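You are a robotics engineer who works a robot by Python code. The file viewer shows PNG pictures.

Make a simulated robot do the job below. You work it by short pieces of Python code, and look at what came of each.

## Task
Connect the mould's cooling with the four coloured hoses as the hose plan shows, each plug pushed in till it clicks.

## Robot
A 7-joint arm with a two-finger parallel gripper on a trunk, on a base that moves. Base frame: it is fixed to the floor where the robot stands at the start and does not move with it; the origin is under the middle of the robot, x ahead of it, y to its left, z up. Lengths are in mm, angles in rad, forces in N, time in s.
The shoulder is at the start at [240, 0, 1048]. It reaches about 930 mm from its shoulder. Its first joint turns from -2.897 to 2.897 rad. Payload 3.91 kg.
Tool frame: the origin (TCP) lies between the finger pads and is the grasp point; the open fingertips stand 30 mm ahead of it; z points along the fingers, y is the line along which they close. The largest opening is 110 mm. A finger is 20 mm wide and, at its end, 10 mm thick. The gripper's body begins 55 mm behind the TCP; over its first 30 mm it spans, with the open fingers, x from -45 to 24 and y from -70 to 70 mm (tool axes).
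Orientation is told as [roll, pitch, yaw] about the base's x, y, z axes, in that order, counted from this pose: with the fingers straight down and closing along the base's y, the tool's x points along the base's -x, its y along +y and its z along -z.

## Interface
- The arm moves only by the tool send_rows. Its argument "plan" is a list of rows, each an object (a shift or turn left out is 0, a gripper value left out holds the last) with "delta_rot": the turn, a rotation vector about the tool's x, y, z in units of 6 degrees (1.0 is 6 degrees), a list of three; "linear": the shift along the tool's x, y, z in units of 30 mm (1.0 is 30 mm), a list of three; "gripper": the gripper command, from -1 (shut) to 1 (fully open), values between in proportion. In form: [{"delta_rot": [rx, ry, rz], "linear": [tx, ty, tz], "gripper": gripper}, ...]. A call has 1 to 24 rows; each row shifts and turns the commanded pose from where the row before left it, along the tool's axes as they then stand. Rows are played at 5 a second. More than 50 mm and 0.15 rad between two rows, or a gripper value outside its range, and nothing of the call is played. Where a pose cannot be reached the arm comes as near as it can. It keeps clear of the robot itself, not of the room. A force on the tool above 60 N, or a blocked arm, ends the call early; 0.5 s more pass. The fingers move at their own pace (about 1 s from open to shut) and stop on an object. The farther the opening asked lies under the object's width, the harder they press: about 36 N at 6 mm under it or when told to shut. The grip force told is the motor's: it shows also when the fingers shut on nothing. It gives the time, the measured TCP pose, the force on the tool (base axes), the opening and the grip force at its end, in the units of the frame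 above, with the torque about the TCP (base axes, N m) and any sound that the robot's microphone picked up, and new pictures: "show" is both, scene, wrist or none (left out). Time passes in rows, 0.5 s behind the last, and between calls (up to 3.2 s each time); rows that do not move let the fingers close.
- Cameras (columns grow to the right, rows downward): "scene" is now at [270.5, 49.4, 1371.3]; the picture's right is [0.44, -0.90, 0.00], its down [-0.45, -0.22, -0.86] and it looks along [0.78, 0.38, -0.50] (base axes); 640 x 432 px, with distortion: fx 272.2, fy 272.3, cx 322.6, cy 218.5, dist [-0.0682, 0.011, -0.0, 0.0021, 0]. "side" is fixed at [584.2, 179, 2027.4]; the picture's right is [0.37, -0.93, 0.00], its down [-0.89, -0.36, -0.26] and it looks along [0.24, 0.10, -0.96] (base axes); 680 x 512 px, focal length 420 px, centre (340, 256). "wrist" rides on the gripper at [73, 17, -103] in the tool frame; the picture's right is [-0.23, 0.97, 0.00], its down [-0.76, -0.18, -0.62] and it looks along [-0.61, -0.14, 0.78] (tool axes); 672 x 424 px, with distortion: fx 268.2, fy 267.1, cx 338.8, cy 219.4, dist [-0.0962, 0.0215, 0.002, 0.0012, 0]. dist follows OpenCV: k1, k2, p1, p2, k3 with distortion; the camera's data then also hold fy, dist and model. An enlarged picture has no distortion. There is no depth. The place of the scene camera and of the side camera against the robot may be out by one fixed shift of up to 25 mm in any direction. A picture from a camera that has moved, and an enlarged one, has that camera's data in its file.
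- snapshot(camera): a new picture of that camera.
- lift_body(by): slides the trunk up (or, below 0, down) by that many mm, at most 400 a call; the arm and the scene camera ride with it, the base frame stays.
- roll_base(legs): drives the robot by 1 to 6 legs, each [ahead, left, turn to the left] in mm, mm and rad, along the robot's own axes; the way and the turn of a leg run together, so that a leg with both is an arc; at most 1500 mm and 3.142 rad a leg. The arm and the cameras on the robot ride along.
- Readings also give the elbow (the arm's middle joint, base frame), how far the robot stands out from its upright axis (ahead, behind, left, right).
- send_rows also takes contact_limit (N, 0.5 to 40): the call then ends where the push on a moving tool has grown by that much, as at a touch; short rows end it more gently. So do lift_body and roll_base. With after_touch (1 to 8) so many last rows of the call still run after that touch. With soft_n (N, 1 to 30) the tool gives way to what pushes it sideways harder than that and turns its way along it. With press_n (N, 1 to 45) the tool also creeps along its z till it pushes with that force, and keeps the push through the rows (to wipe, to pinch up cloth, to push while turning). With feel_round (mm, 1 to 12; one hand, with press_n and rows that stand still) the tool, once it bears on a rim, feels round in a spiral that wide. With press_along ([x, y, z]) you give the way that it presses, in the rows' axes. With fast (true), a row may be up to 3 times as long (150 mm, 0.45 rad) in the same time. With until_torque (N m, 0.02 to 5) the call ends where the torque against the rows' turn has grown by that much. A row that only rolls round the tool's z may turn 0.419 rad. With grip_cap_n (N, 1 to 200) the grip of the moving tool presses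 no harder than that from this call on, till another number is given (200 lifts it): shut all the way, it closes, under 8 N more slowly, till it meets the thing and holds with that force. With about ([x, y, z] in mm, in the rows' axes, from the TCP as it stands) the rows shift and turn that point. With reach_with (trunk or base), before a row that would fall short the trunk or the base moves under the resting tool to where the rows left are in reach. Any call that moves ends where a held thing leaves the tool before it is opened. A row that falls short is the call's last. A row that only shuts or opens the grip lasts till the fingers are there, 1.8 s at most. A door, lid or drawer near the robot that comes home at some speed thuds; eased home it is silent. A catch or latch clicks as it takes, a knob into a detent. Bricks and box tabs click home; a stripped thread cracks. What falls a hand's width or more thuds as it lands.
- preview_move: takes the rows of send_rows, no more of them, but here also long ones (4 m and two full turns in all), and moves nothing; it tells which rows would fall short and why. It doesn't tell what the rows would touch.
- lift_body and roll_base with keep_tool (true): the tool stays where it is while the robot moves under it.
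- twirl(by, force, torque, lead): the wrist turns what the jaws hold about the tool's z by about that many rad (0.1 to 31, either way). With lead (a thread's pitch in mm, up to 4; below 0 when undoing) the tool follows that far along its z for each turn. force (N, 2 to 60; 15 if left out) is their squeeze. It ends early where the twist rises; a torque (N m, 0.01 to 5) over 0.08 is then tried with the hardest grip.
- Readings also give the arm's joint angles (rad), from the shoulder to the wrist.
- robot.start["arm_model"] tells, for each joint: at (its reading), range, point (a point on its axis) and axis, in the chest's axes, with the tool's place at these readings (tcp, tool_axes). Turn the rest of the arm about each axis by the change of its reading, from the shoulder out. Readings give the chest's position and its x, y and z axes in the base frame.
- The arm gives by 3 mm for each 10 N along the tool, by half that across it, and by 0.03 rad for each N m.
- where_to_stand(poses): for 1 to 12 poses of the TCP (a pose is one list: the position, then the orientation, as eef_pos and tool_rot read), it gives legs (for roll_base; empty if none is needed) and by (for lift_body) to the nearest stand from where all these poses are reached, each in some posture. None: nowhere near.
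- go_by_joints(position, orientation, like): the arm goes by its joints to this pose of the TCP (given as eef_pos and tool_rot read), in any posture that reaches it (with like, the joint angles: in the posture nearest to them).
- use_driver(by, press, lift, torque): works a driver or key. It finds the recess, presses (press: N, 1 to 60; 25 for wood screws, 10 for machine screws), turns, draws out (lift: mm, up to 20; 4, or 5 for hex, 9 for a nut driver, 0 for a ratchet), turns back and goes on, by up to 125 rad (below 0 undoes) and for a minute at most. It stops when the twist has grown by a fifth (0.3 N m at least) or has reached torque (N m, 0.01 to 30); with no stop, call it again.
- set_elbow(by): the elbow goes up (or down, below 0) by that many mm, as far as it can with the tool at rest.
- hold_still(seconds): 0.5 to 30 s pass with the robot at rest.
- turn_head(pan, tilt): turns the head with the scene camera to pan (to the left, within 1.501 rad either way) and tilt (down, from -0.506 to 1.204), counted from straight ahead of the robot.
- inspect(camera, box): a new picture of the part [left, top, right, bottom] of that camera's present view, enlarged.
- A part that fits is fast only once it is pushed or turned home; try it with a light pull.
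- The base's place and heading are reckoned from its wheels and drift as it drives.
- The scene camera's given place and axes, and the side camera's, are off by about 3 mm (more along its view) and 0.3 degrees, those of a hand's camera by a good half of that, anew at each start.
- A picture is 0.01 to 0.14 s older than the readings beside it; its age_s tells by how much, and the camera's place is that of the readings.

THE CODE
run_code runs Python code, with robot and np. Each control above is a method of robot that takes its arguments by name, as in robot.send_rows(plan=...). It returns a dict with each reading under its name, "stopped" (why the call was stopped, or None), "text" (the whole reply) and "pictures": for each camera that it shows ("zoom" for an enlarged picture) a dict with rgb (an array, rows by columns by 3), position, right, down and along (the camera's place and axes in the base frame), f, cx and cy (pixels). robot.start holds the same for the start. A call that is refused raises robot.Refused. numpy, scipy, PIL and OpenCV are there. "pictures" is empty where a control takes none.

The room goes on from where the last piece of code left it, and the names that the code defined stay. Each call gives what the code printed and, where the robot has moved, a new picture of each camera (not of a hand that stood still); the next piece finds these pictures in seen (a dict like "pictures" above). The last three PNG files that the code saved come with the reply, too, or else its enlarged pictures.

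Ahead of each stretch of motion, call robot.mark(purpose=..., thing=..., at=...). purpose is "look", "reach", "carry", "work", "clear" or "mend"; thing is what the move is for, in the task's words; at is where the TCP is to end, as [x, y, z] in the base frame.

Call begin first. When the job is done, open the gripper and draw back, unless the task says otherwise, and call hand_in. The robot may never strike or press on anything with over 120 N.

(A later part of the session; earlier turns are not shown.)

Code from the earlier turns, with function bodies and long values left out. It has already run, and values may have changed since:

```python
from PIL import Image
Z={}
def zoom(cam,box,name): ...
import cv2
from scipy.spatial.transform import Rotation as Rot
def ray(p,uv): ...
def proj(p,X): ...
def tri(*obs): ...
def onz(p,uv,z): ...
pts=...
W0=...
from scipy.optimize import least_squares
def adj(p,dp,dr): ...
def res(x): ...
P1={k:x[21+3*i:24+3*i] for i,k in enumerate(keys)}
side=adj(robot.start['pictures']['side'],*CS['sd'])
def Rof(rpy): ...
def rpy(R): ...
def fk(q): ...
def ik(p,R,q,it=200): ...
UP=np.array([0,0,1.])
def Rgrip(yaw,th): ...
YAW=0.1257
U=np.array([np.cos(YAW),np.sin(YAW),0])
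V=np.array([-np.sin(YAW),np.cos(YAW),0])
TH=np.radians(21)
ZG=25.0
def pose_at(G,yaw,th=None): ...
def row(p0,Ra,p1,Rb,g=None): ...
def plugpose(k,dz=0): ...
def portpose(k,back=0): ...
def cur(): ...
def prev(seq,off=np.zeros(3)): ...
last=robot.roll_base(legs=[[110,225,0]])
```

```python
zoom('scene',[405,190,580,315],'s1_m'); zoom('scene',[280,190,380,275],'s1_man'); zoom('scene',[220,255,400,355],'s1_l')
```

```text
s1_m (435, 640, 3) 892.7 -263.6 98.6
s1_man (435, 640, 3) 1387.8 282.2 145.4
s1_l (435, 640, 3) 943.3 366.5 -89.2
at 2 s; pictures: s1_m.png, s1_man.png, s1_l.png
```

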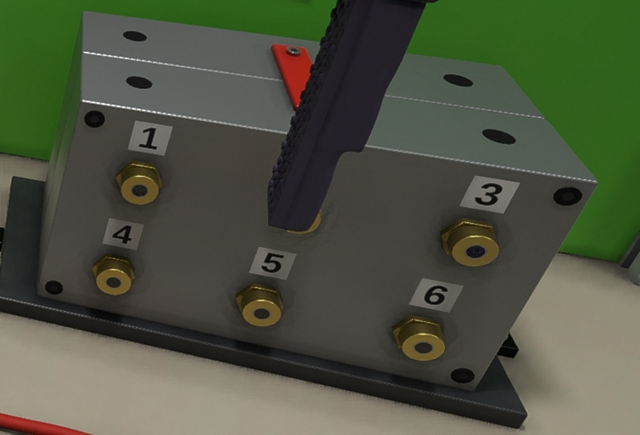

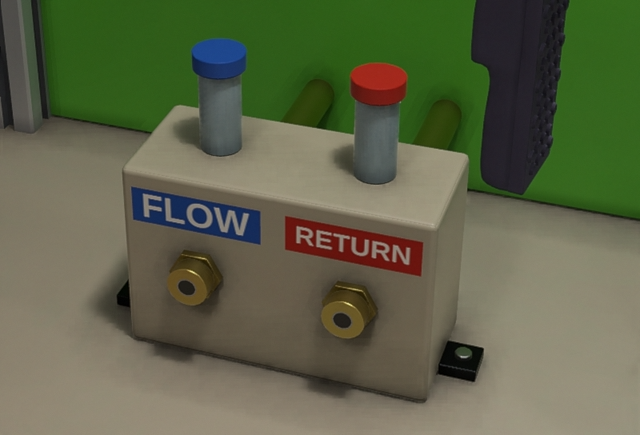

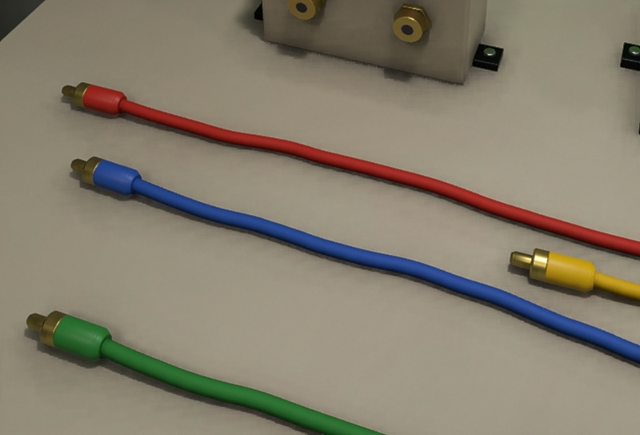

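```python
from scipy import ndimage as ndi
def hole(p,uv,r=14):
    im=p['rgb'].astype(float);u,v=int(round(uv[0])),int(round(uv[1]))
    y0,x0=max(0,v-r),max(0,u-r);w=im[y0:v+r+1,x0:u+r+1];s=w[...,0]-w[...,2]
    s=ndi.gaussian_filter(s,0.6);c=s[v-y0-1:v-y0+2,u-x0-1:u-x0+2].min();hi=np.percentile(s,75)
    lab,n=ndi.label(s<(c+hi)/2);l=lab[v-y0,u-x0]
    if l==0: return np.array(uv,float)
    cy,cx=ndi.center_of_mass(lab==l);o=np.array([x0+cx,y0+cy])
    return o if np.linalg.norm(o-uv)<3 else np.array(uv,float)
OBS=[] # (picture name, point, uv, sigma)
META={}
for n in ['sd_m','sd_man','sd_pr','sd_pl']:META[n]=('side',0)
for n in ['sc_m','sc_man','sc_pr','sc_pl']:META[n]=('scene',0)
for n in ['w_pr','w_man']:META[n]=('wrist',0)
for n in ['w1_m','w1_r','w1_l']:META[n]=('wrist',1)
for n in ['s1_m','s1_man','s1_l']:META[n]=('scene',1)
PORTS=list('123456FR')
def add(n,k,uv,sig=None):
    if k in PORTS: OBS.append((n,k,hole(Z[n],uv),sig or 0.6))
    else: OBS.append((n,k,np.array(uv,float),sig or 1.8))
for k,(a,u,b,v) in pts.items(): add(a,k,u);add(b,k,v)
for k,(a,u) in W0.items(): add(a,k,u)
add('sd_m','1',(176,319))
for k,u in {'4':(444,195),'5':(269,243),'6':(106,287),'rR':(64,87),'rRb':(155,60)}.items():add('w1_m',k,u)
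for k,u in {'bR':(105,334),'gR':(276,94),'rR':(480,380),'bRb':(183,311),'gRb':(370,57),'rRb':(558,354)}.items():add('w1_r',k,u)
for k,u in {'bL':(393,258),'gL':(331,36),'rL':(470,340),'bLb':(283,292),'gLb':(206,87),'rLb':(364,374)}.items():add('w1_l',k,u)
for k,u in {'1':(139,190),'3':(476,251),'4':(113,282),'5':(261,313),'6':(423,348)}.items():add('s1_m',k,u)
add('s1_m','mFL',(81,101));add('s1_m','mFR',(597,181))
for k,u in {'F':(186,288),'R':(342,320)}.items():add('s1_man',k,u)
for k,u in {'rL':(63,90),'bL':(71,165),'gL':(28,320),'yL':(511,257),'rLb':(123,104),'bLb':(137,184),'gLb':(106,348),'yLb':(596,280)}.items():add('s1_l',k,u)
def camfix(p,cam,stand,x,extra=None):
    # x: shift(3) side(6) scene(6) wrist(6, camera axes) stand(3)
    if cam=='wrist':
        C=np.c_[p['right'],p['down'],p['along']];q=adj(p,C@x[15:18],C@x[18:21])
    elif cam=='scene': q=adj(p,x[:3]+x[9:12],x[12:15])
    else: q=adj(p,x[:3]+x[3:6],x[6:9])
    if stand==0 or cam=='side':
        c=np.array([110,225,0.]);Rz=Rot.from_rotvec([0,0,x[23]]).as_matrix()
        q=adj(q,Rz@(q['position']-c)+c+[x[21],x[22],0]-q['position'],[0,0,x[23]])
    if extra is not None:q=adj(q,extra[:3],extra[3:])
    return q
def bundle():
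    global XC,PT
    ks=sorted({o[1] for o in OBS});gs=sorted({META[o[0]] for o in OBS if META[o[0]][0]!='side'},key=str)
    def res(x):
        X=dict(zip(ks,x[24:24+3*len(ks)].reshape(-1,3)));E=dict(zip(gs,x[24+3*len(ks):].reshape(-1,6)))
        r=[x[:3]/15,x[3:6]/2.5,x[6:9]/0.004,x[9:12]/2.5,x[12:15]/0.004,x[15:18]/1.5,x[18:21]/0.0025,x[21:23]/5,x[23:24]/0.006]
        for g in gs:r+=[E[g][:3]/0.4,E[g][3:]/0.001]
        cams={n:camfix(Z[n],*META[n],x,E.get(META[n])) for n in {o[0] for o in OBS}}
        for n,k,uv,sg in OBS:r.append((proj(cams[n],X[k])-uv)/sg)
        zs=np.array([X[k][2] for k in ks if k[0] in 'rgby']);r.append((zs-zs.mean())/0.7)
        zs=np.array([X[k][2] for k in '456']);r.append((zs-zs.mean())/0.2)
        zs=np.array([X[k][2] for k in '123']);r.append((zs-zs.mean())/0.2)
        return np.concatenate(r)
    x0=np.r_[XC,np.concatenate([PT[k] for k in ks]),np.zeros(6*len(gs))]
    s=least_squares(res,x0,x_scale='jac');x=s.x;XC=x[:24];sd=np.sqrt(np.diag(np.linalg.inv(s.jac.T@s.jac)))
    print('cost',s.cost,'n',len(s.fun)-len(x));print('shift',x[:3],'side',x[3:6],np.degrees(x[6:9]),'scene',x[9:12],np.degrees(x[12:15]),'\nwrist',x[15:18],sd[15:18],np.degrees(x[18:21]),'stand',x[21:23],np.degrees(x[23]))
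    for i,k in enumerate(ks):PT[k]=x[24+3*i:27+3*i]
    return {k:sd[24+3*i:27+3*i] for i,k in enumerate(ks)}
XC=np.zeros(24);PT=dict(P1);SD=bundle()
for k in SD:print(k,PT[k],SD[k])
```

```text
cost 11.66343719480871 n 135
shift [-6.88 -0.84 -0.93] side [ 2.03  0.29 -1.32] [-0.16 -0.16  0.02] scene [-2.22 -0.31  1.3 ] [-0.15  0.07  0.03] 
wrist [0.02 0.06 0.03] [1.49 1.49 1.49] [-0.1  -0.03 -0.02] stand [-1.32 -2.02] 0.15358782480893404
1 [954.24 243.4  998.93] [2.84 1.96 2.66]
2 [966.95 143.56 998.92] [2.9  2.14 2.66]
3 [979.66  43.92 998.9 ] [2.98 2.4  2.66]
4 [954.41 243.4  913.47] [2.9  1.93 3.1 ]
5 [967.15 143.77 913.46] [2.97 2.12 3.1 ]
6 [979.93  44.12 913.45] [3.05 2.44 3.1 ]
F [909.03 597.65 913.57] [2.82 2.62 3.14]
R [920.65 507.89 913.39] [2.81 2.3  3.12]
bL [725.53 688.95 862.31] [2.33 3.1  3.28]
bLb [731.07 632.65 862.34] [2.31 2.83 3.28]
bR [ 793.3  -155.32  862.29] [2.53 3.2  3.27]
bRb [ 789.   -100.45  862.12] [2.48 2.94 3.27]
gL [612.75 623.22 862.36] [2.05 2.77 3.27]
gLb [619.76 567.68 862.24] [2.03 2.53 3.27]
gR [682.84  22.68 862.42] [2.11 2.4  3.26]
gRb [676.72  77.29 862.24] [2.07 2.2  3.26]
mBR [1161.     16.95 1052.85] [4.44 2.82 3.36]
mFL [ 965.41  293.88 1052.38] [3.25 2.07 2.81]
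mFR [1004.49   -3.01 1053.14] [3.4  2.66 2.75]
rL [785.53 751.18 862.36] [2.56 3.43 3.29]
rLb [793.31 695.86 862.36] [2.55 3.15 3.29]
rR [877.26  50.99 862.31] [2.71 2.38 3.28]
rRb [869.95 105.2  862.2 ] [2.66 2.2  3.28]
yL [789.16 373.09 862.32] [2.46 2.05 3.29]
yLb [797.3  318.38 862.33] [2.47 1.99 3.29]
yR [ 871.53 -164.48  862.24] [2.87 3.27 3.29]
yRb [ 863.36 -110.05  862.24] [2.81 3.02 3.29]
at 2 s; pictures: none, as the robot has not moved
```

```python
from scipy.interpolate import PchipInterpolator, CubicSpline
YAW=np.arctan2(PT['6'][0]-PT['4'][0],PT['4'][1]-PT['6'][1]);U=np.array([np.cos(YAW),np.sin(YAW),0]);V=np.array([-np.sin(YAW),np.cos(YAW),0]);print(YAW)
def uvh(X): d=np.asarray(X)-PT['5'];return np.array([d@U,d@V,d[2]])
def W(u,v,h): return PT['5']+u*U+v*V+h*UP
RF=np.diag([-1.,-1,1])
def gp(G,yaw,th=21,flip=False,zg=25.0):
    R=Rgrip(yaw,np.radians(th))
    if flip:R=R@RF
    return np.asarray(G,float)-zg*R[:,2],R
def gcmd(w): return -1+2*w/110
def path(wps,step=40,rstep=0.13,grip=None,start=None,ease=True):
    p0,Ra=start if start is not None else cur()
    Ps=[p0]+[w[0] for w in wps];Rs=[Ra]+[w[1] for w in wps]
    rv=[Rot.from_matrix(Rs[i].T@Rs[i+1]).as_rotvec() for i in range(len(wps))]
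    L=[max(np.linalg.norm(Ps[i+1]-Ps[i])/step,np.linalg.norm(rv[i])/rstep,1e-3) for i in range(len(wps))]
    s=np.r_[0,np.cumsum(L)];sp=PchipInterpolator(s,np.array(Ps))
    def at(t):
        i=min(np.searchsorted(s,t,side='right')-1,len(L)-1);return sp(t),Rs[i]@Rot.from_rotvec(rv[i]*(t-s[i])/L[i]).as_matrix()
    tt=np.linspace(0,s[-1],300);pp=[at(t) for t in tt]
    dl=[max(np.linalg.norm(pp[i+1][0]-pp[i][0])/step,Rot.from_matrix(pp[i][1].T@pp[i+1][1]).magnitude()/rstep)+1e-9 for i in range(299)]
    cl=np.r_[0,np.cumsum(dl)];tot=cl[-1]
    if ease and tot>2:
        n=int(np.ceil(tot+1.4));w=np.ones(n);w[0]=0.5;w[-1]=0.35;w[-2]=min(w[-2],0.75)
    else: n=max(1,int(np.ceil(tot)));w=np.ones(n)
    ts=np.interp(np.cumsum(w)/w.sum()*tot,cl,tt);rows=[];p,R=p0,Ra
    for i,t in enumerate(ts):
        P,Rr=at(min(t,s[-1]));rows.append(row(p,R,P,Rr,None if grip is None else gcmd(grip)));p,R=P,Rr
    return rows
def show(r): print(' | '.join(l for l in r['text'].split('\n') if not l.startswith(('stands','chest','head','trunk','robot x'))), '| stopped:',r['stopped'])
def send(rows,check=True,**kw):
    global last
    if check:
        t=robot.preview_move(plan=rows[:24])['text']
        if 'every row is in reach' not in t: print('PREVIEW',t);raise RuntimeError('preview')
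    for i in range(0,len(rows),24):
        last=robot.send_rows(plan=rows[i:i+24],**kw);show(last)
        if last['stopped']:break
    return last
def mark(purpose,thing,p): robot.mark(purpose=purpose,thing=thing,at=[float(v) for v in p])
a=PT['bR']-PT['bRb'];yawP=np.arctan2(a[1],a[0]);G=PT['bRb']+a/np.linalg.norm(a)*15
pre=gp(G+60*UP,yawP)
rows=path([pre],grip=50);print(len(rows))
mark('reach','blue hose, right plug',gp(G,yawP)[0])
send(rows);print(pre[0],rpy(pre[1]))
```

```text
0.12736013595016837
15
t: 5.9 | eef_pos: [790.2, -104.8, 945.4] | tool_rot: [0.003, -0.364, -1.488] | ft_force: [0.2, 0.3, 0.2] | torque: [0.01, -0.03, -0.01] | width: 49.6 | grip_force: 0.0 | joint angles: [1.433, 1.784, -1.517, 1.759, -1.705, 1.669, -1.34] | elbow: [433.6, -120.8, 1125.2] | joints allow a turn about the tool's z of: [4.363, -1.571] | stopped: None
[ 789.47 -106.48  945.5 ] [-0.   -0.37 -1.49]
at 6 s; pictures: scene, wrist, side
```

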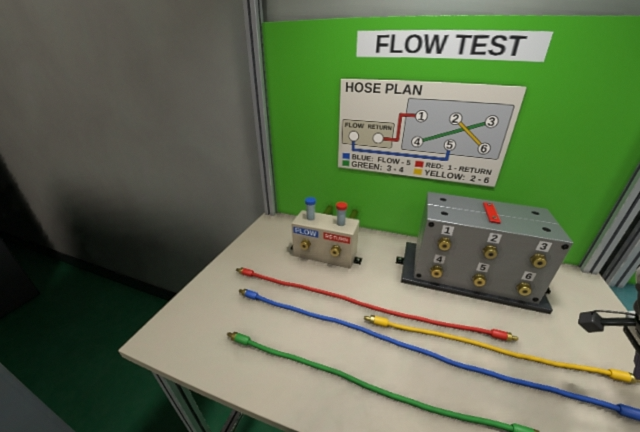

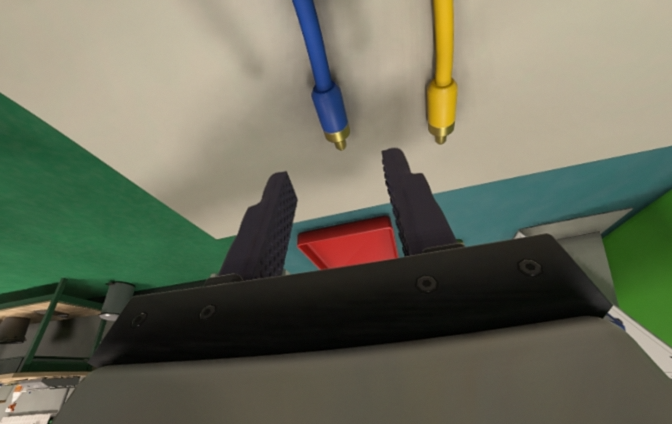

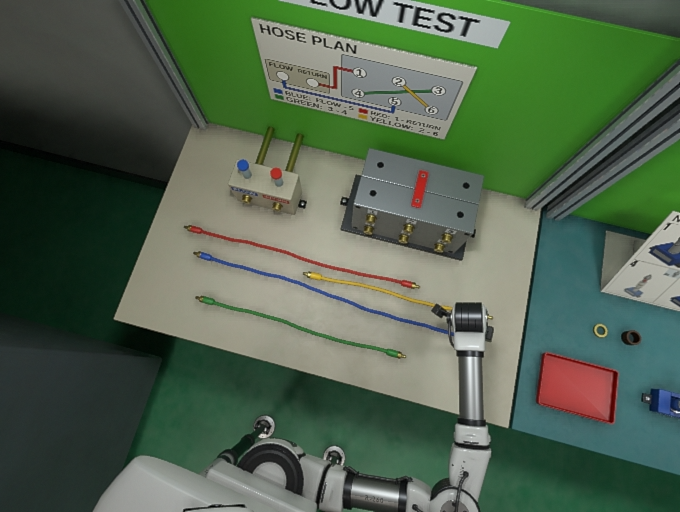

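```python
def overlay(p,items,name,cam='wrist',fix=True,scale=1):
    q=camfix(p,cam,1,XC) if fix else p
    im=p['rgb'].copy()
    if scale!=1: im=cv2.resize(im,None,fx=scale,fy=scale,interpolation=cv2.INTER_CUBIC)
    for pts_,col in items:
        uv=(np.array([proj(q,X) for X in pts_])+0.5)*scale-0.5
        cv2.polylines(im,[np.round(uv*16).astype(np.int32)],False,col,1,cv2.LINE_AA,4)
    Image.fromarray(im).save(name+'.png')
def circ(c,a,r):
    a=a/np.linalg.norm(a);e1=np.cross(a,UP);e1/=np.linalg.norm(e1);e2=np.cross(a,e1)
    return [c+r*(np.cos(t)*e1+np.sin(t)*e2) for t in np.linspace(0,2*np.pi,40)]
def plugitems(tip,a,col=(255,255,255)):
    a=a/np.linalg.norm(a)
    return [(circ(tip-s*a,a,r),col) for s,r in [(0,3),(14,10),(23,10),(50,10),(55,5.2)]]
p=zoom('wrist',[290,60,480,180],'w2')
overlay(p,plugitems(PT['bR'],PT['bR']-PT['bRb'])+plugitems(PT['yR'],PT['yR']-PT['yRb']),'a',scale=2)
p=zoom('wrist',[230,130,450,270],'w2f')
```

```text
w2 (422, 672, 3) 866.2 176.2 550.7
w2f (422, 672, 3) 784.8 332.7 270.9
at 6 s; pictures: w2.png, a.png, w2f.png
```

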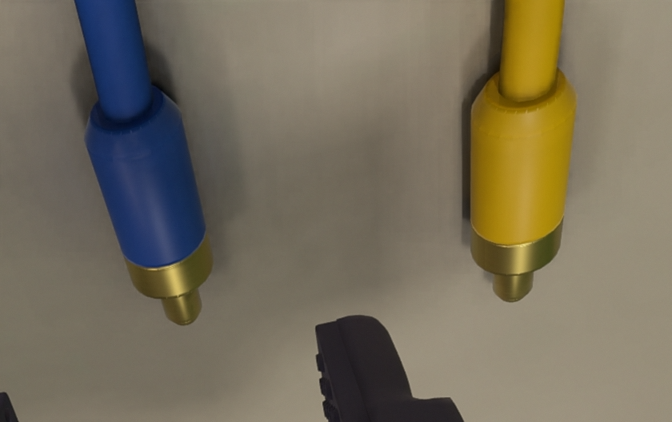

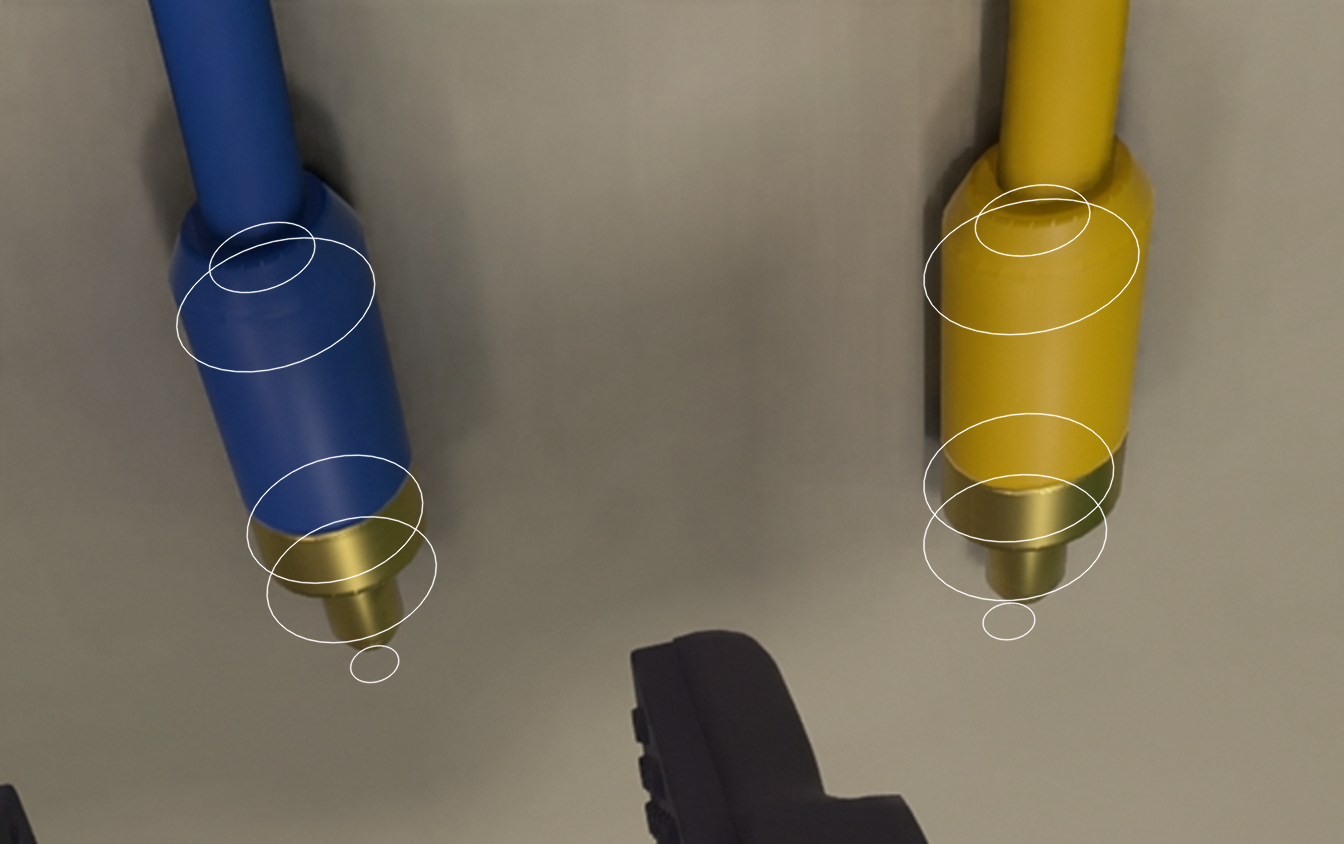

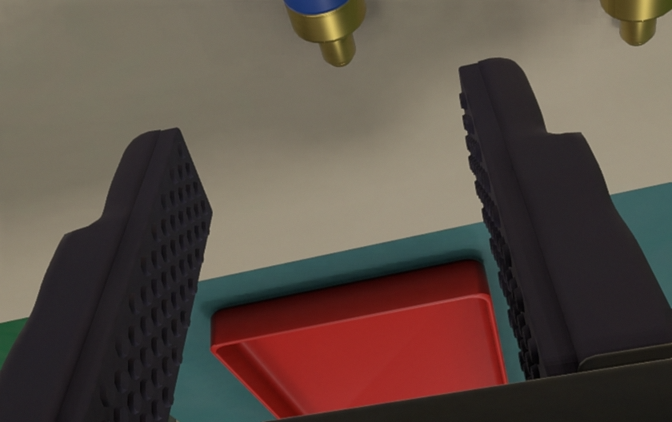

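```python
META['w2']=('wrist',2)
for k,u in {'bR':(184,317),'bRb':(125,102),'yR':(513,294),'yRb':(528,83)}.items():add('w2',k,u,2.5)
SD=bundle()
for k in ['5','2','bR','bRb','yR','yRb','F']:print(k,PT[k],SD[k])
p,R=cur();q=camfix(Z['w2f'],'wrist',1,XC)
for t in [(10,24.8,30),(10,-24.8,30),(-10,-24.8,30),(10,34.8,30)]:print(t,proj(q,p+R@np.array(t)))
def intool(pic,uv,axis,val,pose=None):
    p,R=pose or cur();o,d=ray(pic,uv);o=R.T@(o-p);d=R.T@d;return o+d*(val-o[axis])/d[axis]
for uv in [(460,68),(178,128),(212,213)]:print(uv,intool(q,uv,2,30),intool(q,uv,1,24.8 if uv[0]>300 else -24.8))
overlay(Z['w2'],plugitems(PT['bR'],PT['bR']-PT['bRb'])+plugitems(PT['yR'],PT['yR']-PT['yRb']),'a',scale=2)
```

```text
cost 14.41742110464615 n 143
shift [-4.3   0.29 -3.27] side [ 1.75  0.1  -2.59] [-0.15 -0.13  0.06] scene [-1.87 -0.1   2.49] [-0.13  0.    0.08] 
wrist [1.58 1.05 1.58] [0.97 1.25 1.17] [-0.14  0.04 -0.04] stand [-0.42 -0.99] 0.1711176366669773
5 [967.63 146.62 915.57] [1.61 1.21 2.33]
2 [ 967.56  146.41 1000.47] [1.58 1.25 2.1 ]
bR [ 794.88 -150.96  864.52] [1.07 1.54 2.31]
bRb [790.53 -96.37 864.36] [1.01 1.28 2.35]
yR [ 873.26 -160.07  864.29] [1.42 1.72 2.37]
yRb [ 865.15 -105.97  864.34] [1.4  1.47 2.45]
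F [909.36 598.04 915.77] [1.86 2.05 2.39]
(10, 24.8, 30) [445.13  47.6 ]
(10, -24.8, 30) [179.34 104.46]
(-10, -24.8, 30) [213.38 193.01]
(10, 34.8, 30) [502.04  35.42]
(460, 68) [ 5.61 26.87 30.  ] [21.04 24.8  -2.57]
(178, 128) [  5.43 -26.75  30.  ] [  8.17 -24.8   24.24]
(212, 213) [-14.57 -26.65  30.  ] [-11.16 -24.8   24.55]
at 6 s; pictures: a.png
```

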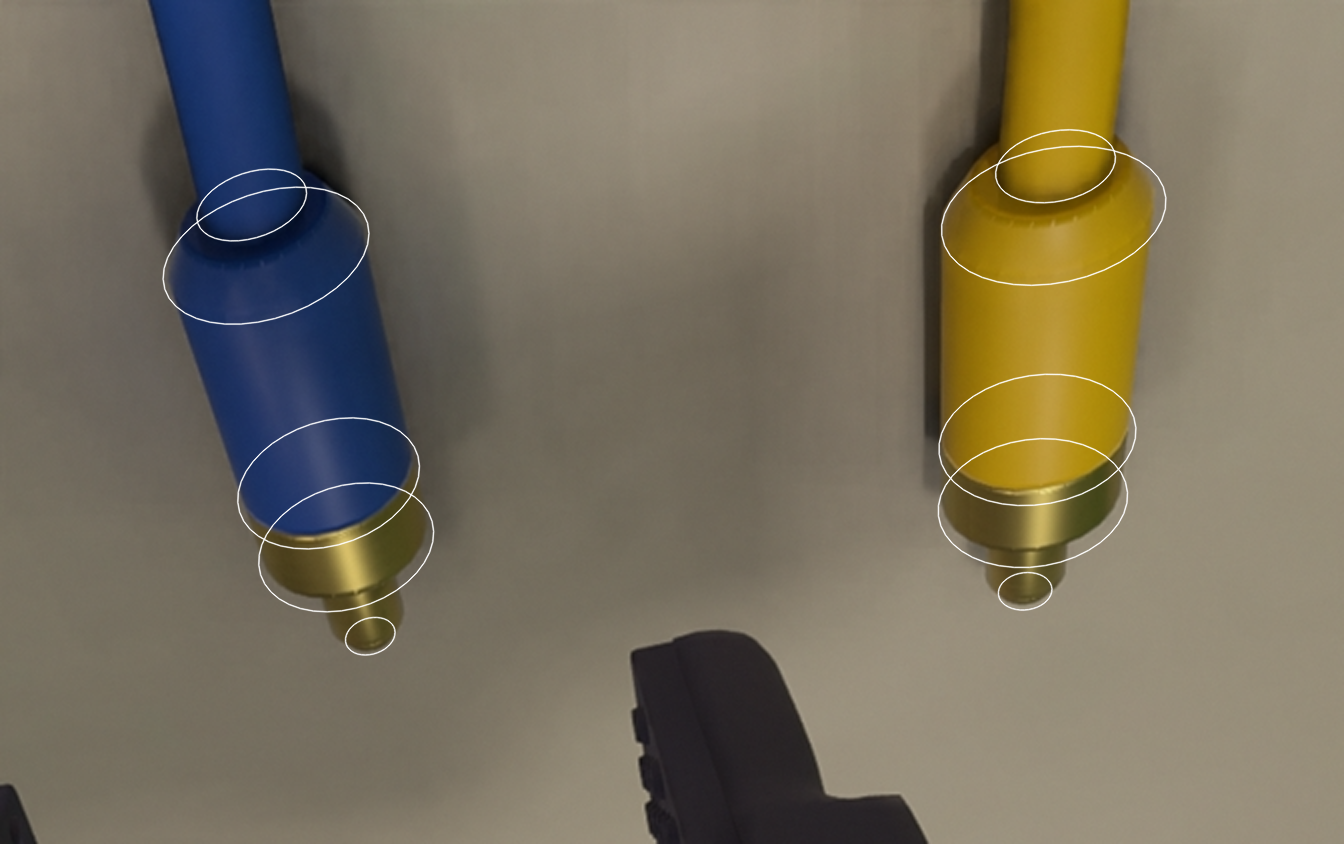

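```python
a=PT['bR']-PT['bRb'];yawP=np.arctan2(a[1],a[0]);a=a/np.linalg.norm(a);G=PT['bRb']+a*16.5
send(path([gp(G+9*UP,yawP)],step=25))
p,R=cur();tgt=gp(G-4*UP,yawP)
rows=path([tgt],step=2.2,ease=False)
back={'linear':[float(v) for v in R.T@(1.2*UP)/30]}
r=send(rows+[back],contact_limit=4,after_touch=1)
p,R=cur();print(r['text']);print('G now',p+25*R[:,2],'plan',G)
```

```text
t: 6.8 | eef_pos: [791.9, -106.2, 897.1] | tool_rot: [0.0, -0.365, -1.495] | ft_force: [0.4, -0.5, -0.3] | torque: [0.03, -0.02, 0.03] | width: 49.6 | grip_force: 0.1 | joint angles: [1.429, 1.73, -1.593, 1.778, -1.772, 1.614, -1.299] | elbow: [436.6, -121.2, 1102.4] | joints allow a turn about the tool's z of: [4.363, -1.571] | stopped: None
t: 8.7 | eef_pos: [792.3, -103.1, 884.4] | tool_rot: [0.004, -0.365, -1.495] | ft_force: [0.4, 0.3, -0.1] | torque: [0.01, 0.02, 0.02] | width: 49.6 | grip_force: 0.0 | joint angles: [1.424, 1.717, -1.613, 1.785, -1.787, 1.602, -1.283] | elbow: [438.4, -122.1, 1097.2] | joints allow a turn about the tool's z of: [4.363, -1.745] | stopped: None
t: 8.7
eef_pos: [792.3, -103.1, 884.4]
tool_rot: [0.004, -0.365, -1.495]
ft_force: [0.4, 0.3, -0.1]
torque: [0.01, 0.02, 0.02]
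width: 49.6
grip_force: 0.0
joint angles: [1.424, 1.717, -1.613, 1.785, -1.787, 1.602, -1.283]
elbow: [438.4, -122.1, 1097.2]
joints allow a turn about the tool's z of: [4.363, -1.745]
trunk travel left (down, up): [-563.0, 120.0]
robot x, y, heading: [109.4, 222.9, -0.0]
stands out: [738.0, 340.0, 340.0, 414.0]
chest position: [250.4, 224.6, 1047.7]
chest axes: [[1.0, 0.0027, 0.0], [-0.0027, 1.0, 0.0], [0.0, 0.0, 1.0]]
head pan, tilt: [0.457, 0.527]
G now [ 793.08 -111.99  861.05] plan [ 791.84 -112.82  864.41]
at 9 s; pictures: scene, wrist, side
```

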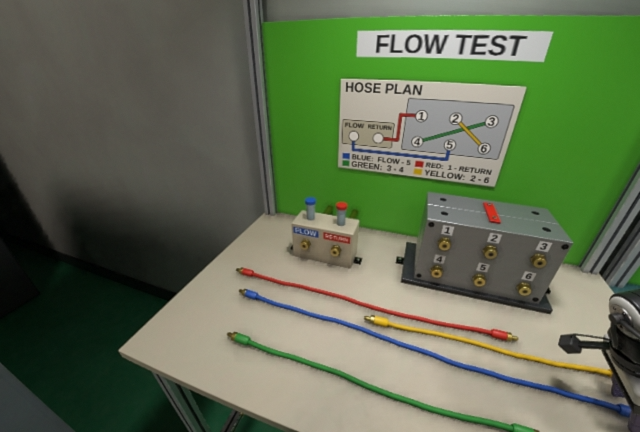

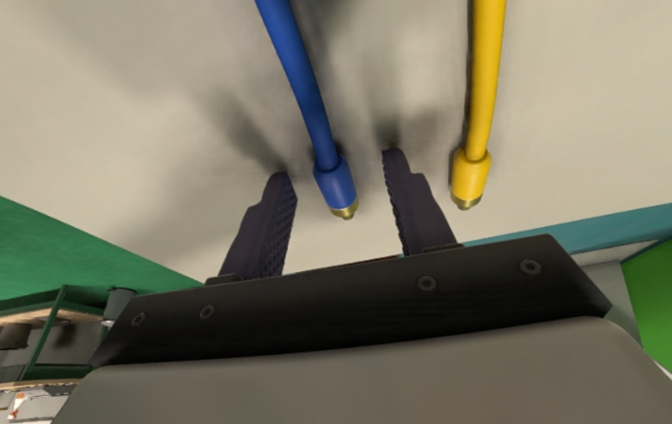

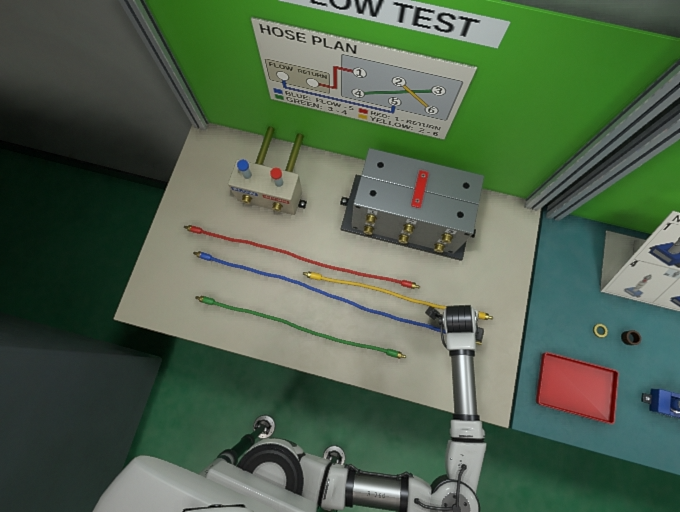

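```python
p=zoom('wrist',[255,125,425,235],'w3')
overlay(p,plugitems(PT['bR'],PT['bR']-PT['bRb']),'a',scale=2)
p=zoom('wrist',[400,125,540,225],'w3y')
```

```text
w3 (422, 672, 3) 1003.0 331.8 363.3
w3y (422, 672, 3) 1058.2 -207.9 400.2
at 9 s; pictures: w3.png, a.png, w3y.png
```

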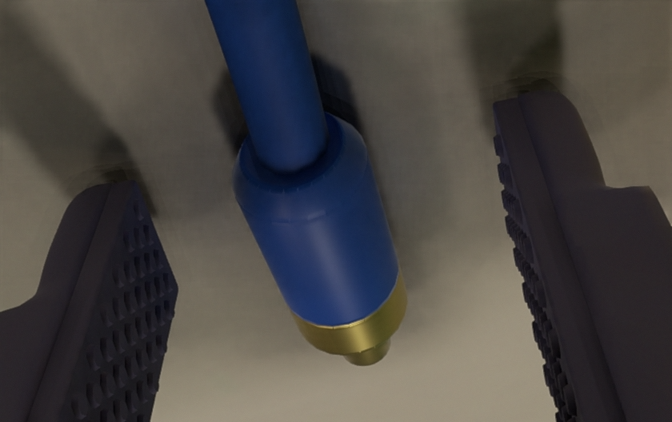

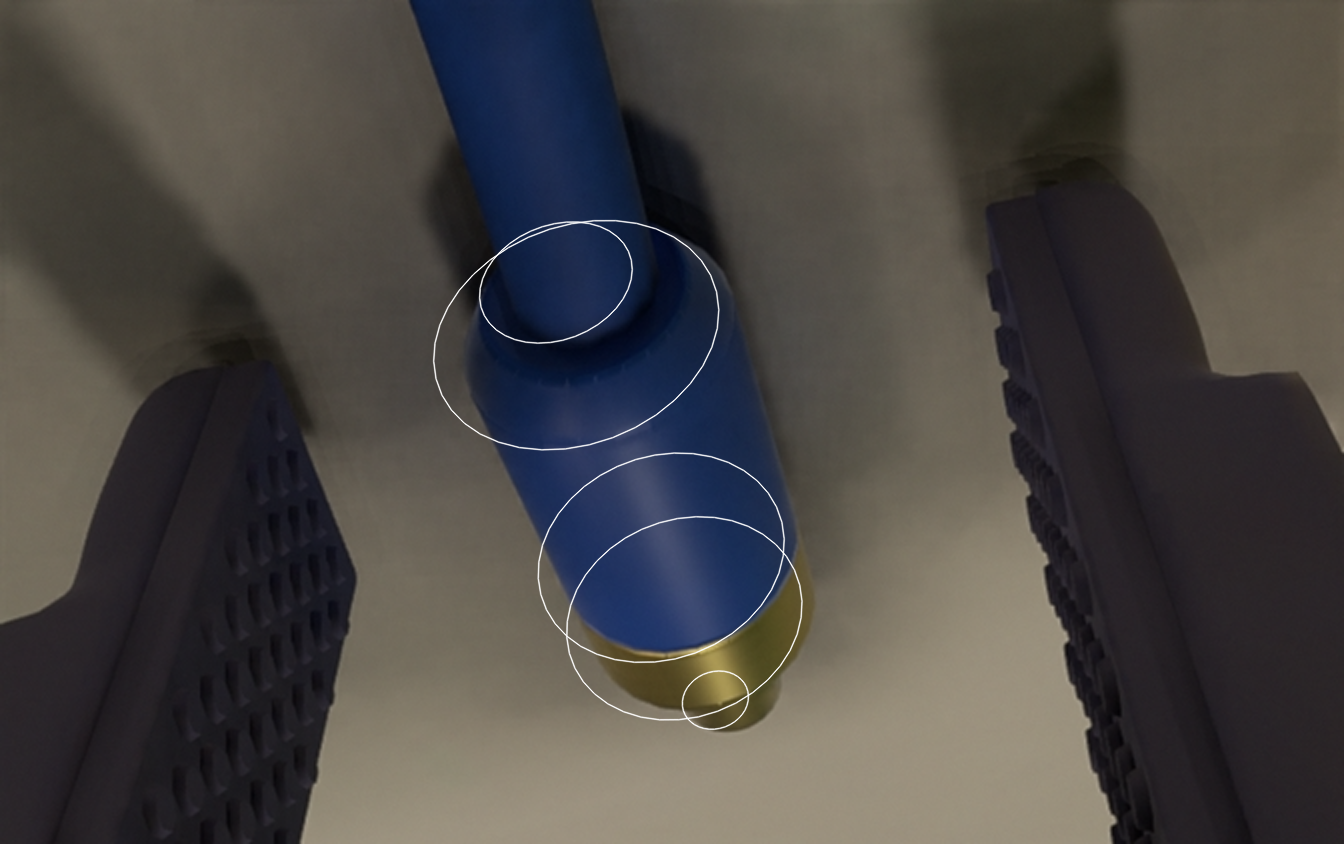

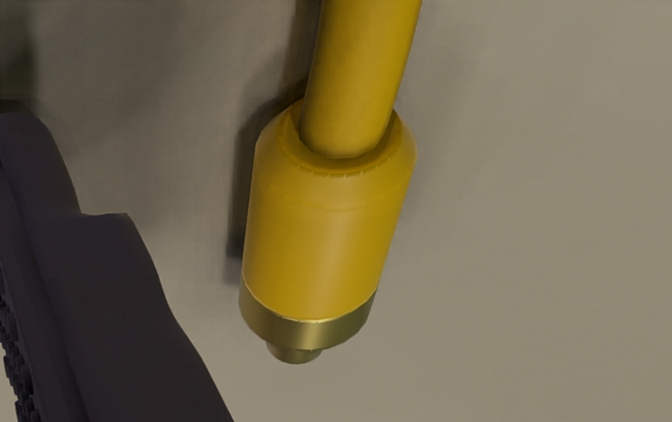

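```python
pickpose=cur()
r=send([{'gripper':-1}],check=False)
pickpose2=cur()
p=zoom('wrist',[275,135,405,235],'w4')
```

```text
t: 9.7 | eef_pos: [792.1, -102.9, 884.1] | tool_rot: [0.004, -0.371, -1.497] | ft_force: [0.3, -0.7, 0.3] | mean force: [-0.17, 0.02, 0.13] | torque: [0.03, -0.03, 0.02] | width: 17.6 | grip_force: 36.1 | joint angles: [1.424, 1.717, -1.614, 1.792, -1.792, 1.599, -1.276] | elbow: [435.8, -123.6, 1096.0] | joints allow a turn about the tool's z of: [4.363, -1.745] | stopped: None
w4 (422, 672, 3) 1110.4 331.2 357.1
at 10 s; pictures: scene, wrist, side, w4.png
```

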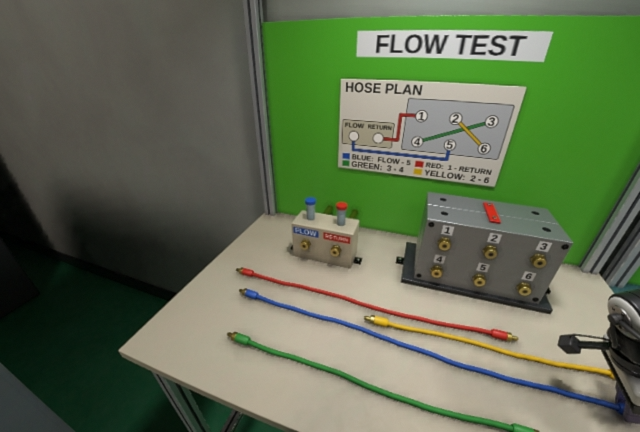

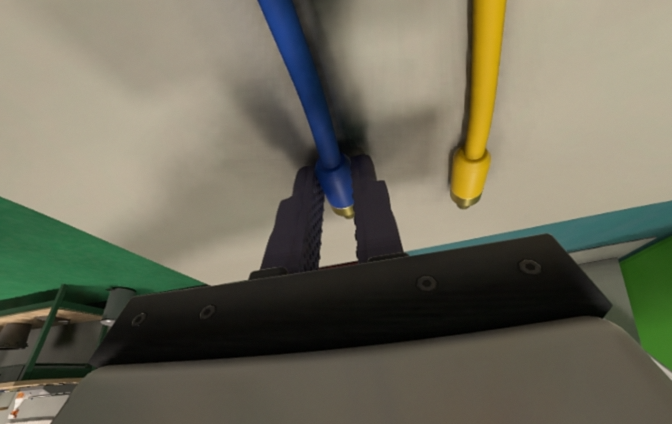

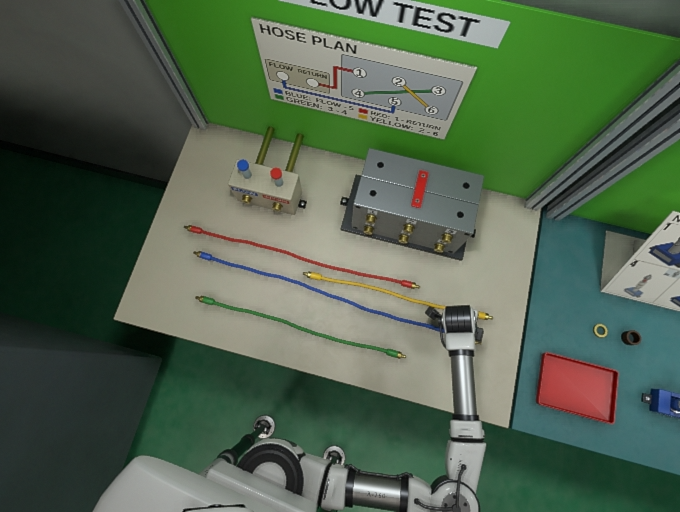

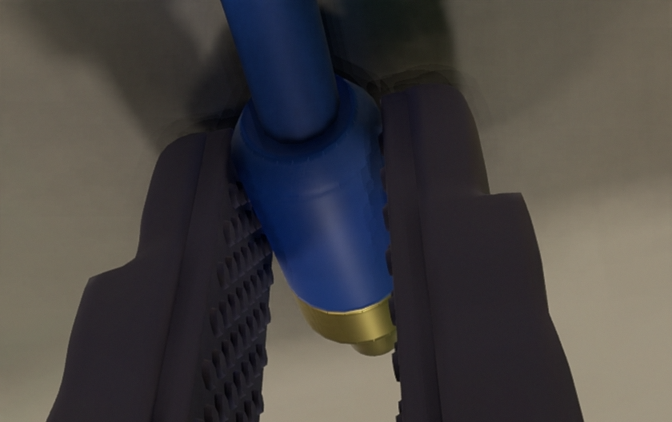

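```python
zg=21.2
p,R=cur();G0=p+zg*R[:,2];print(uvh(G0))
g0=uvh(G0)
wps=[gp(W(g0[0]+2,g0[1]+4,-22),yawP+0.08,zg=zg),gp(W(-150,-150,4),YAW-0.85,zg=zg),gp(W(-95,-45,6),YAW-0.22,zg=zg),gp(W(-62,0,0),YAW,zg=zg)]
rows=path(wps,step=28,rstep=0.12);print(len(rows))
mark('carry','blue hose plug to port 5',gp(W(-26,0,0),YAW,zg=zg)[0])
send(rows);p,R=cur();print(uvh(p+zg*R[:,2]))
p=zoom('wrist',[275,150,405,270],'w5')
```

```text
[-206.13 -232.88  -51.23]
16
t: 13.4 | eef_pos: [895.8, 137.6, 935.6] | tool_rot: [0.003, -0.369, 0.13] | ft_force: [-0.3, 0.6, 0.9] | torque: [-0.02, -0.04, 0.03] | width: 17.3 | grip_force: 36.1 | joint angles: [1.138, 1.691, -1.454, 1.852, -1.63, 1.344, -2.525] | elbow: [532.5, -84.7, 1093.8] | joints allow a turn about the tool's z of: [5.76, -0.349] | stopped: None
[-64.75   0.26   0.25]
w5 (422, 672, 3) 928.9 332.0 244.8
at 13 s; pictures: scene, wrist, side, w5.png
```

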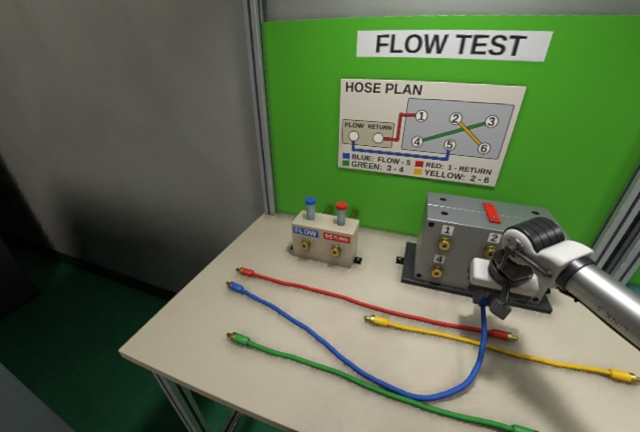

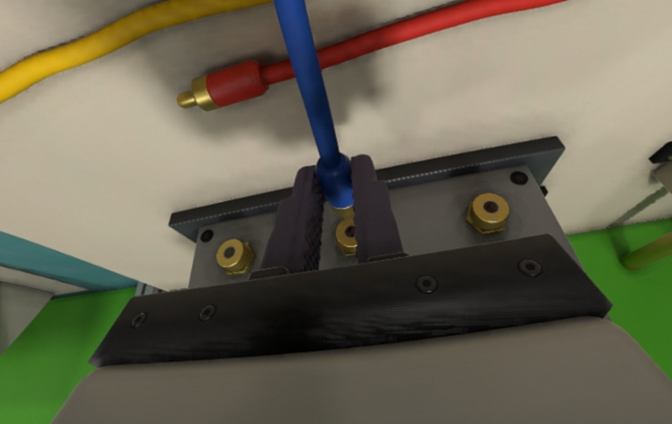

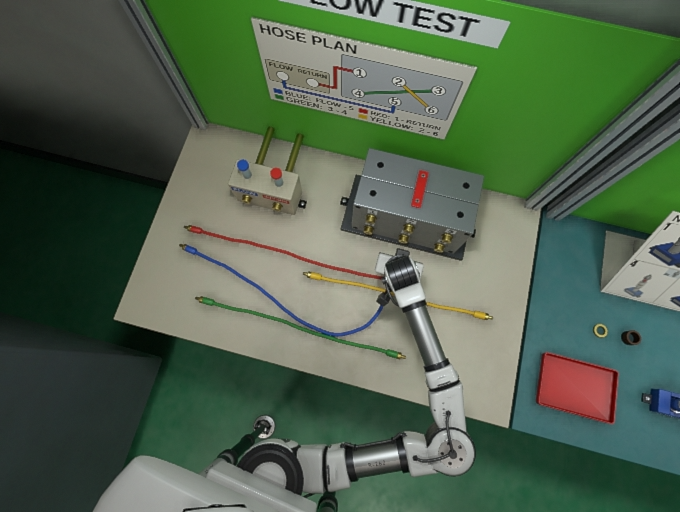

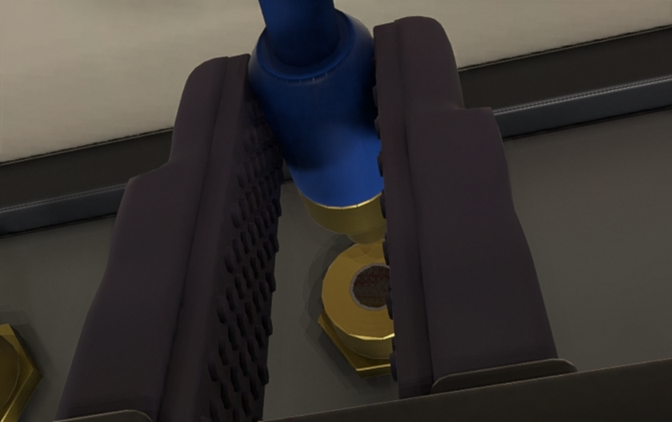

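```python
p=zoom('wrist',[292,175,404,245],'w5c'); p=zoom('wrist',[432,175,544,245],'w5_4'); p=zoom('wrist',[180,222,292,292],'w5_6')
for n,k in [('w5c','5'),('w5_4','4'),('w5_6','6')]:print(k,proj(camfix(Z[n],'wrist',1,XC),PT[k]))
```

```text
w5c (422, 672, 3) 1595.8 280.5 268.1
w5_4 (422, 672, 3) 1468.6 -515.7 268.0
w5_6 (422, 672, 3) 1519.2 938.0 -10.4
5 [370.36 358.45]
4 [354.38 215.45]
6 [315.52 197.77]
at 13 s; pictures: w5c.png, w5_4.png, w5_6.png
```

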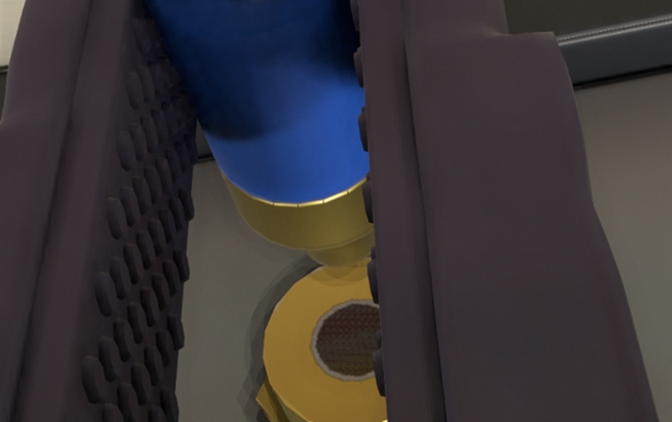

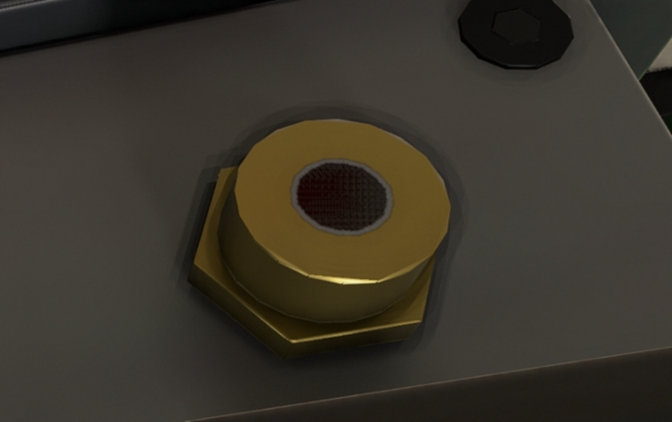

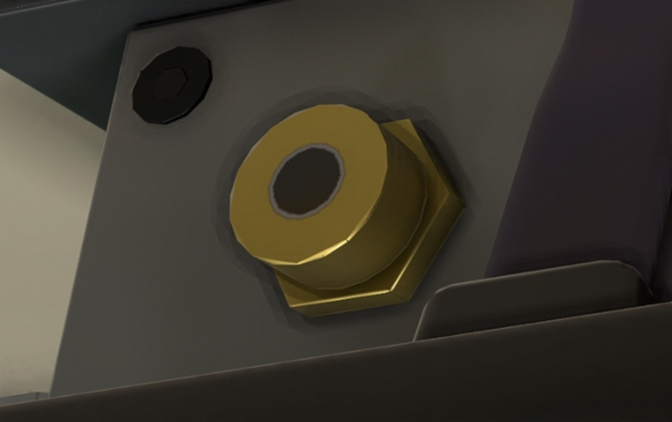

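```python
def projn(q,X):
    v=np.asarray(X)-q['position'];z=v@q['along'];return np.c_[q['f']*(v@q['right'])/z+q['cx'],q['f']*(v@q['down'])/z+q['cy']]
def axis(yaw,pit): return np.array([np.cos(yaw)*np.cos(pit),np.sin(yaw)*np.cos(pit),np.sin(pit)])
# plug model: origin = centre of the sleeve/brass boundary, a = toward the tip
DIM=dict(r=9.3,col=8.5,cyl=26.,tip=23.)
def contours(q,c,a,D,parts,arc=(-65,65)):
    v=q['position']-c;e2=v-a*(v@a);d=np.linalg.norm(e2);e2/=d;e1=np.cross(a,e2);out=[]
    t=np.radians(np.linspace(arc[0],arc[1],27))[:,None]
    if 'b' in parts: out.append(c+D['r']*(np.cos(t)*e2+np.sin(t)*e1))
    if 'f' in parts: out.append(c+D['col']*a+D['r']*(np.cos(t)*e2+np.sin(t)*e1))
    al=np.arccos(D['r']/d);s=np.linspace(-D['cyl']+4,-1,14)[:,None]
    if 'l' in parts: out.append(c+s*a+D['r']*(np.cos(al)*e2+np.sin(al)*e1))
    if 'r' in parts: out.append(c+s*a+D['r']*(np.cos(al)*e2-np.sin(al)*e1))
    return out
def edges(q,cs,rng):
    im=cv2.GaussianBlur(q['rgb'].astype(np.float32),(0,0),1.0);im=np.sqrt(im);E=[];N=[];Wt=[]
    o=np.arange(-rng,rng+0.01,0.25)
    for C in cs:
        uv=projn(q,C);tg=np.gradient(uv,axis=0);n=np.c_[-tg[:,1],tg[:,0]];n/=np.linalg.norm(n,axis=1)[:,None]
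        for u,nn in zip(uv,n):
            P=u+o[:,None]*nn;pr=np.stack([ndi.map_coordinates(im[...,k],[P[:,1],P[:,0]],order=1,mode='nearest') for k in range(3)],1)
            ch=pr-pr.mean(1,keepdims=True)
            g=np.linalg.norm(np.gradient(ndi.gaussian_filter1d(ch+0.3*pr.mean(1,keepdims=True),3,axis=0),axis=0),axis=1);i=g.argmax()
            E.append(P[i]);N.append(nn);Wt.append(1.0 if 0<i<len(o)-1 else 0.0)
    return np.array(E),np.array(N),np.array(Wt)
def drawc(q,cs,name,E=None,scale=2,extra=[]):
    im=cv2.resize(q['rgb'],None,fx=scale,fy=scale,interpolation=cv2.INTER_CUBIC)
    for C in list(cs)+list(extra): cv2.polylines(im,[np.round(((projn(q,C)+.5)*scale-.5)*16).astype(np.int32)],False,(255,255,255),1,cv2.LINE_AA,4)
    if E is not None:
        for e in E: cv2.circle(im,tuple(int(v) for v in np.round((e+.5)*scale-.5)),2,(255,0,255),-1)
    if name: Image.fromarray(im).save(name+'.png')
    return im
# joint fit on the two lying plugs in the two wrist views
views=[('w2',0),('w3',0),('w2',1),('w3y',1)]
def cab(k):
    a=PT[k]-PT[k+'b'];a/=np.linalg.norm(a);return PT[k]-24*a,np.arctan2(a[1],a[0])
c0,y0=cab('bR');c1,y1=cab('yR')
x=np.r_[c0[:2],y0,c1[:2],y1,c0[2],9.3,8.5,np.zeros(6)]
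def unpack(x,n,j):
    q=camfix(Z[n],'wrist',1,XC,x[9:15] if n!='w2' else None);D=dict(DIM,r=x[7],col=x[8])
    return q,contours(q,np.r_[x[3*j:3*j+2],x[6]],axis(x[3*j+2],0),D,'bflr')
for rng in (16,10,6,4):
    ED=[edges(*unpack(x,n,j),rng) for n,j in views]
    def res(x):
        r=[x[9:12]/0.8,x[12:15]/0.003]
        for (n,j),(E,N,Wt) in zip(views,ED):
            q,cs=unpack(x,n,j);r.append(Wt*((projn(q,np.vstack(cs))-E)*N).sum(1)/1.5)
        return np.concatenate(r)
    s=least_squares(res,x,loss='soft_l1',x_scale='jac');x=s.x
print(x,s.cost,np.sqrt(np.diag(np.linalg.inv(s.jac.T@s.jac))))
ims=[drawc(*unpack(x,n,j),None,E=ED[i][0],scale=1) for i,(n,j) in enumerate(views)]
Image.fromarray(np.vstack([np.hstack(ims[:2]),np.hstack(ims[2:])])).save('a.png');xpl=x.copy()
```

```text
[ 793.16 -124.18   -1.49  867.76 -132.66   -1.41  867.54    9.16    8.62   -1.32   -0.8    -0.06    0.      0.     -0.  ] 28.711351320820683 [0.12 1.8  0.   1.01 1.93 0.   2.22 0.14 0.14 0.46 0.35 0.8  0.   0.   0.  ]
at 13 s; pictures: a.png
```

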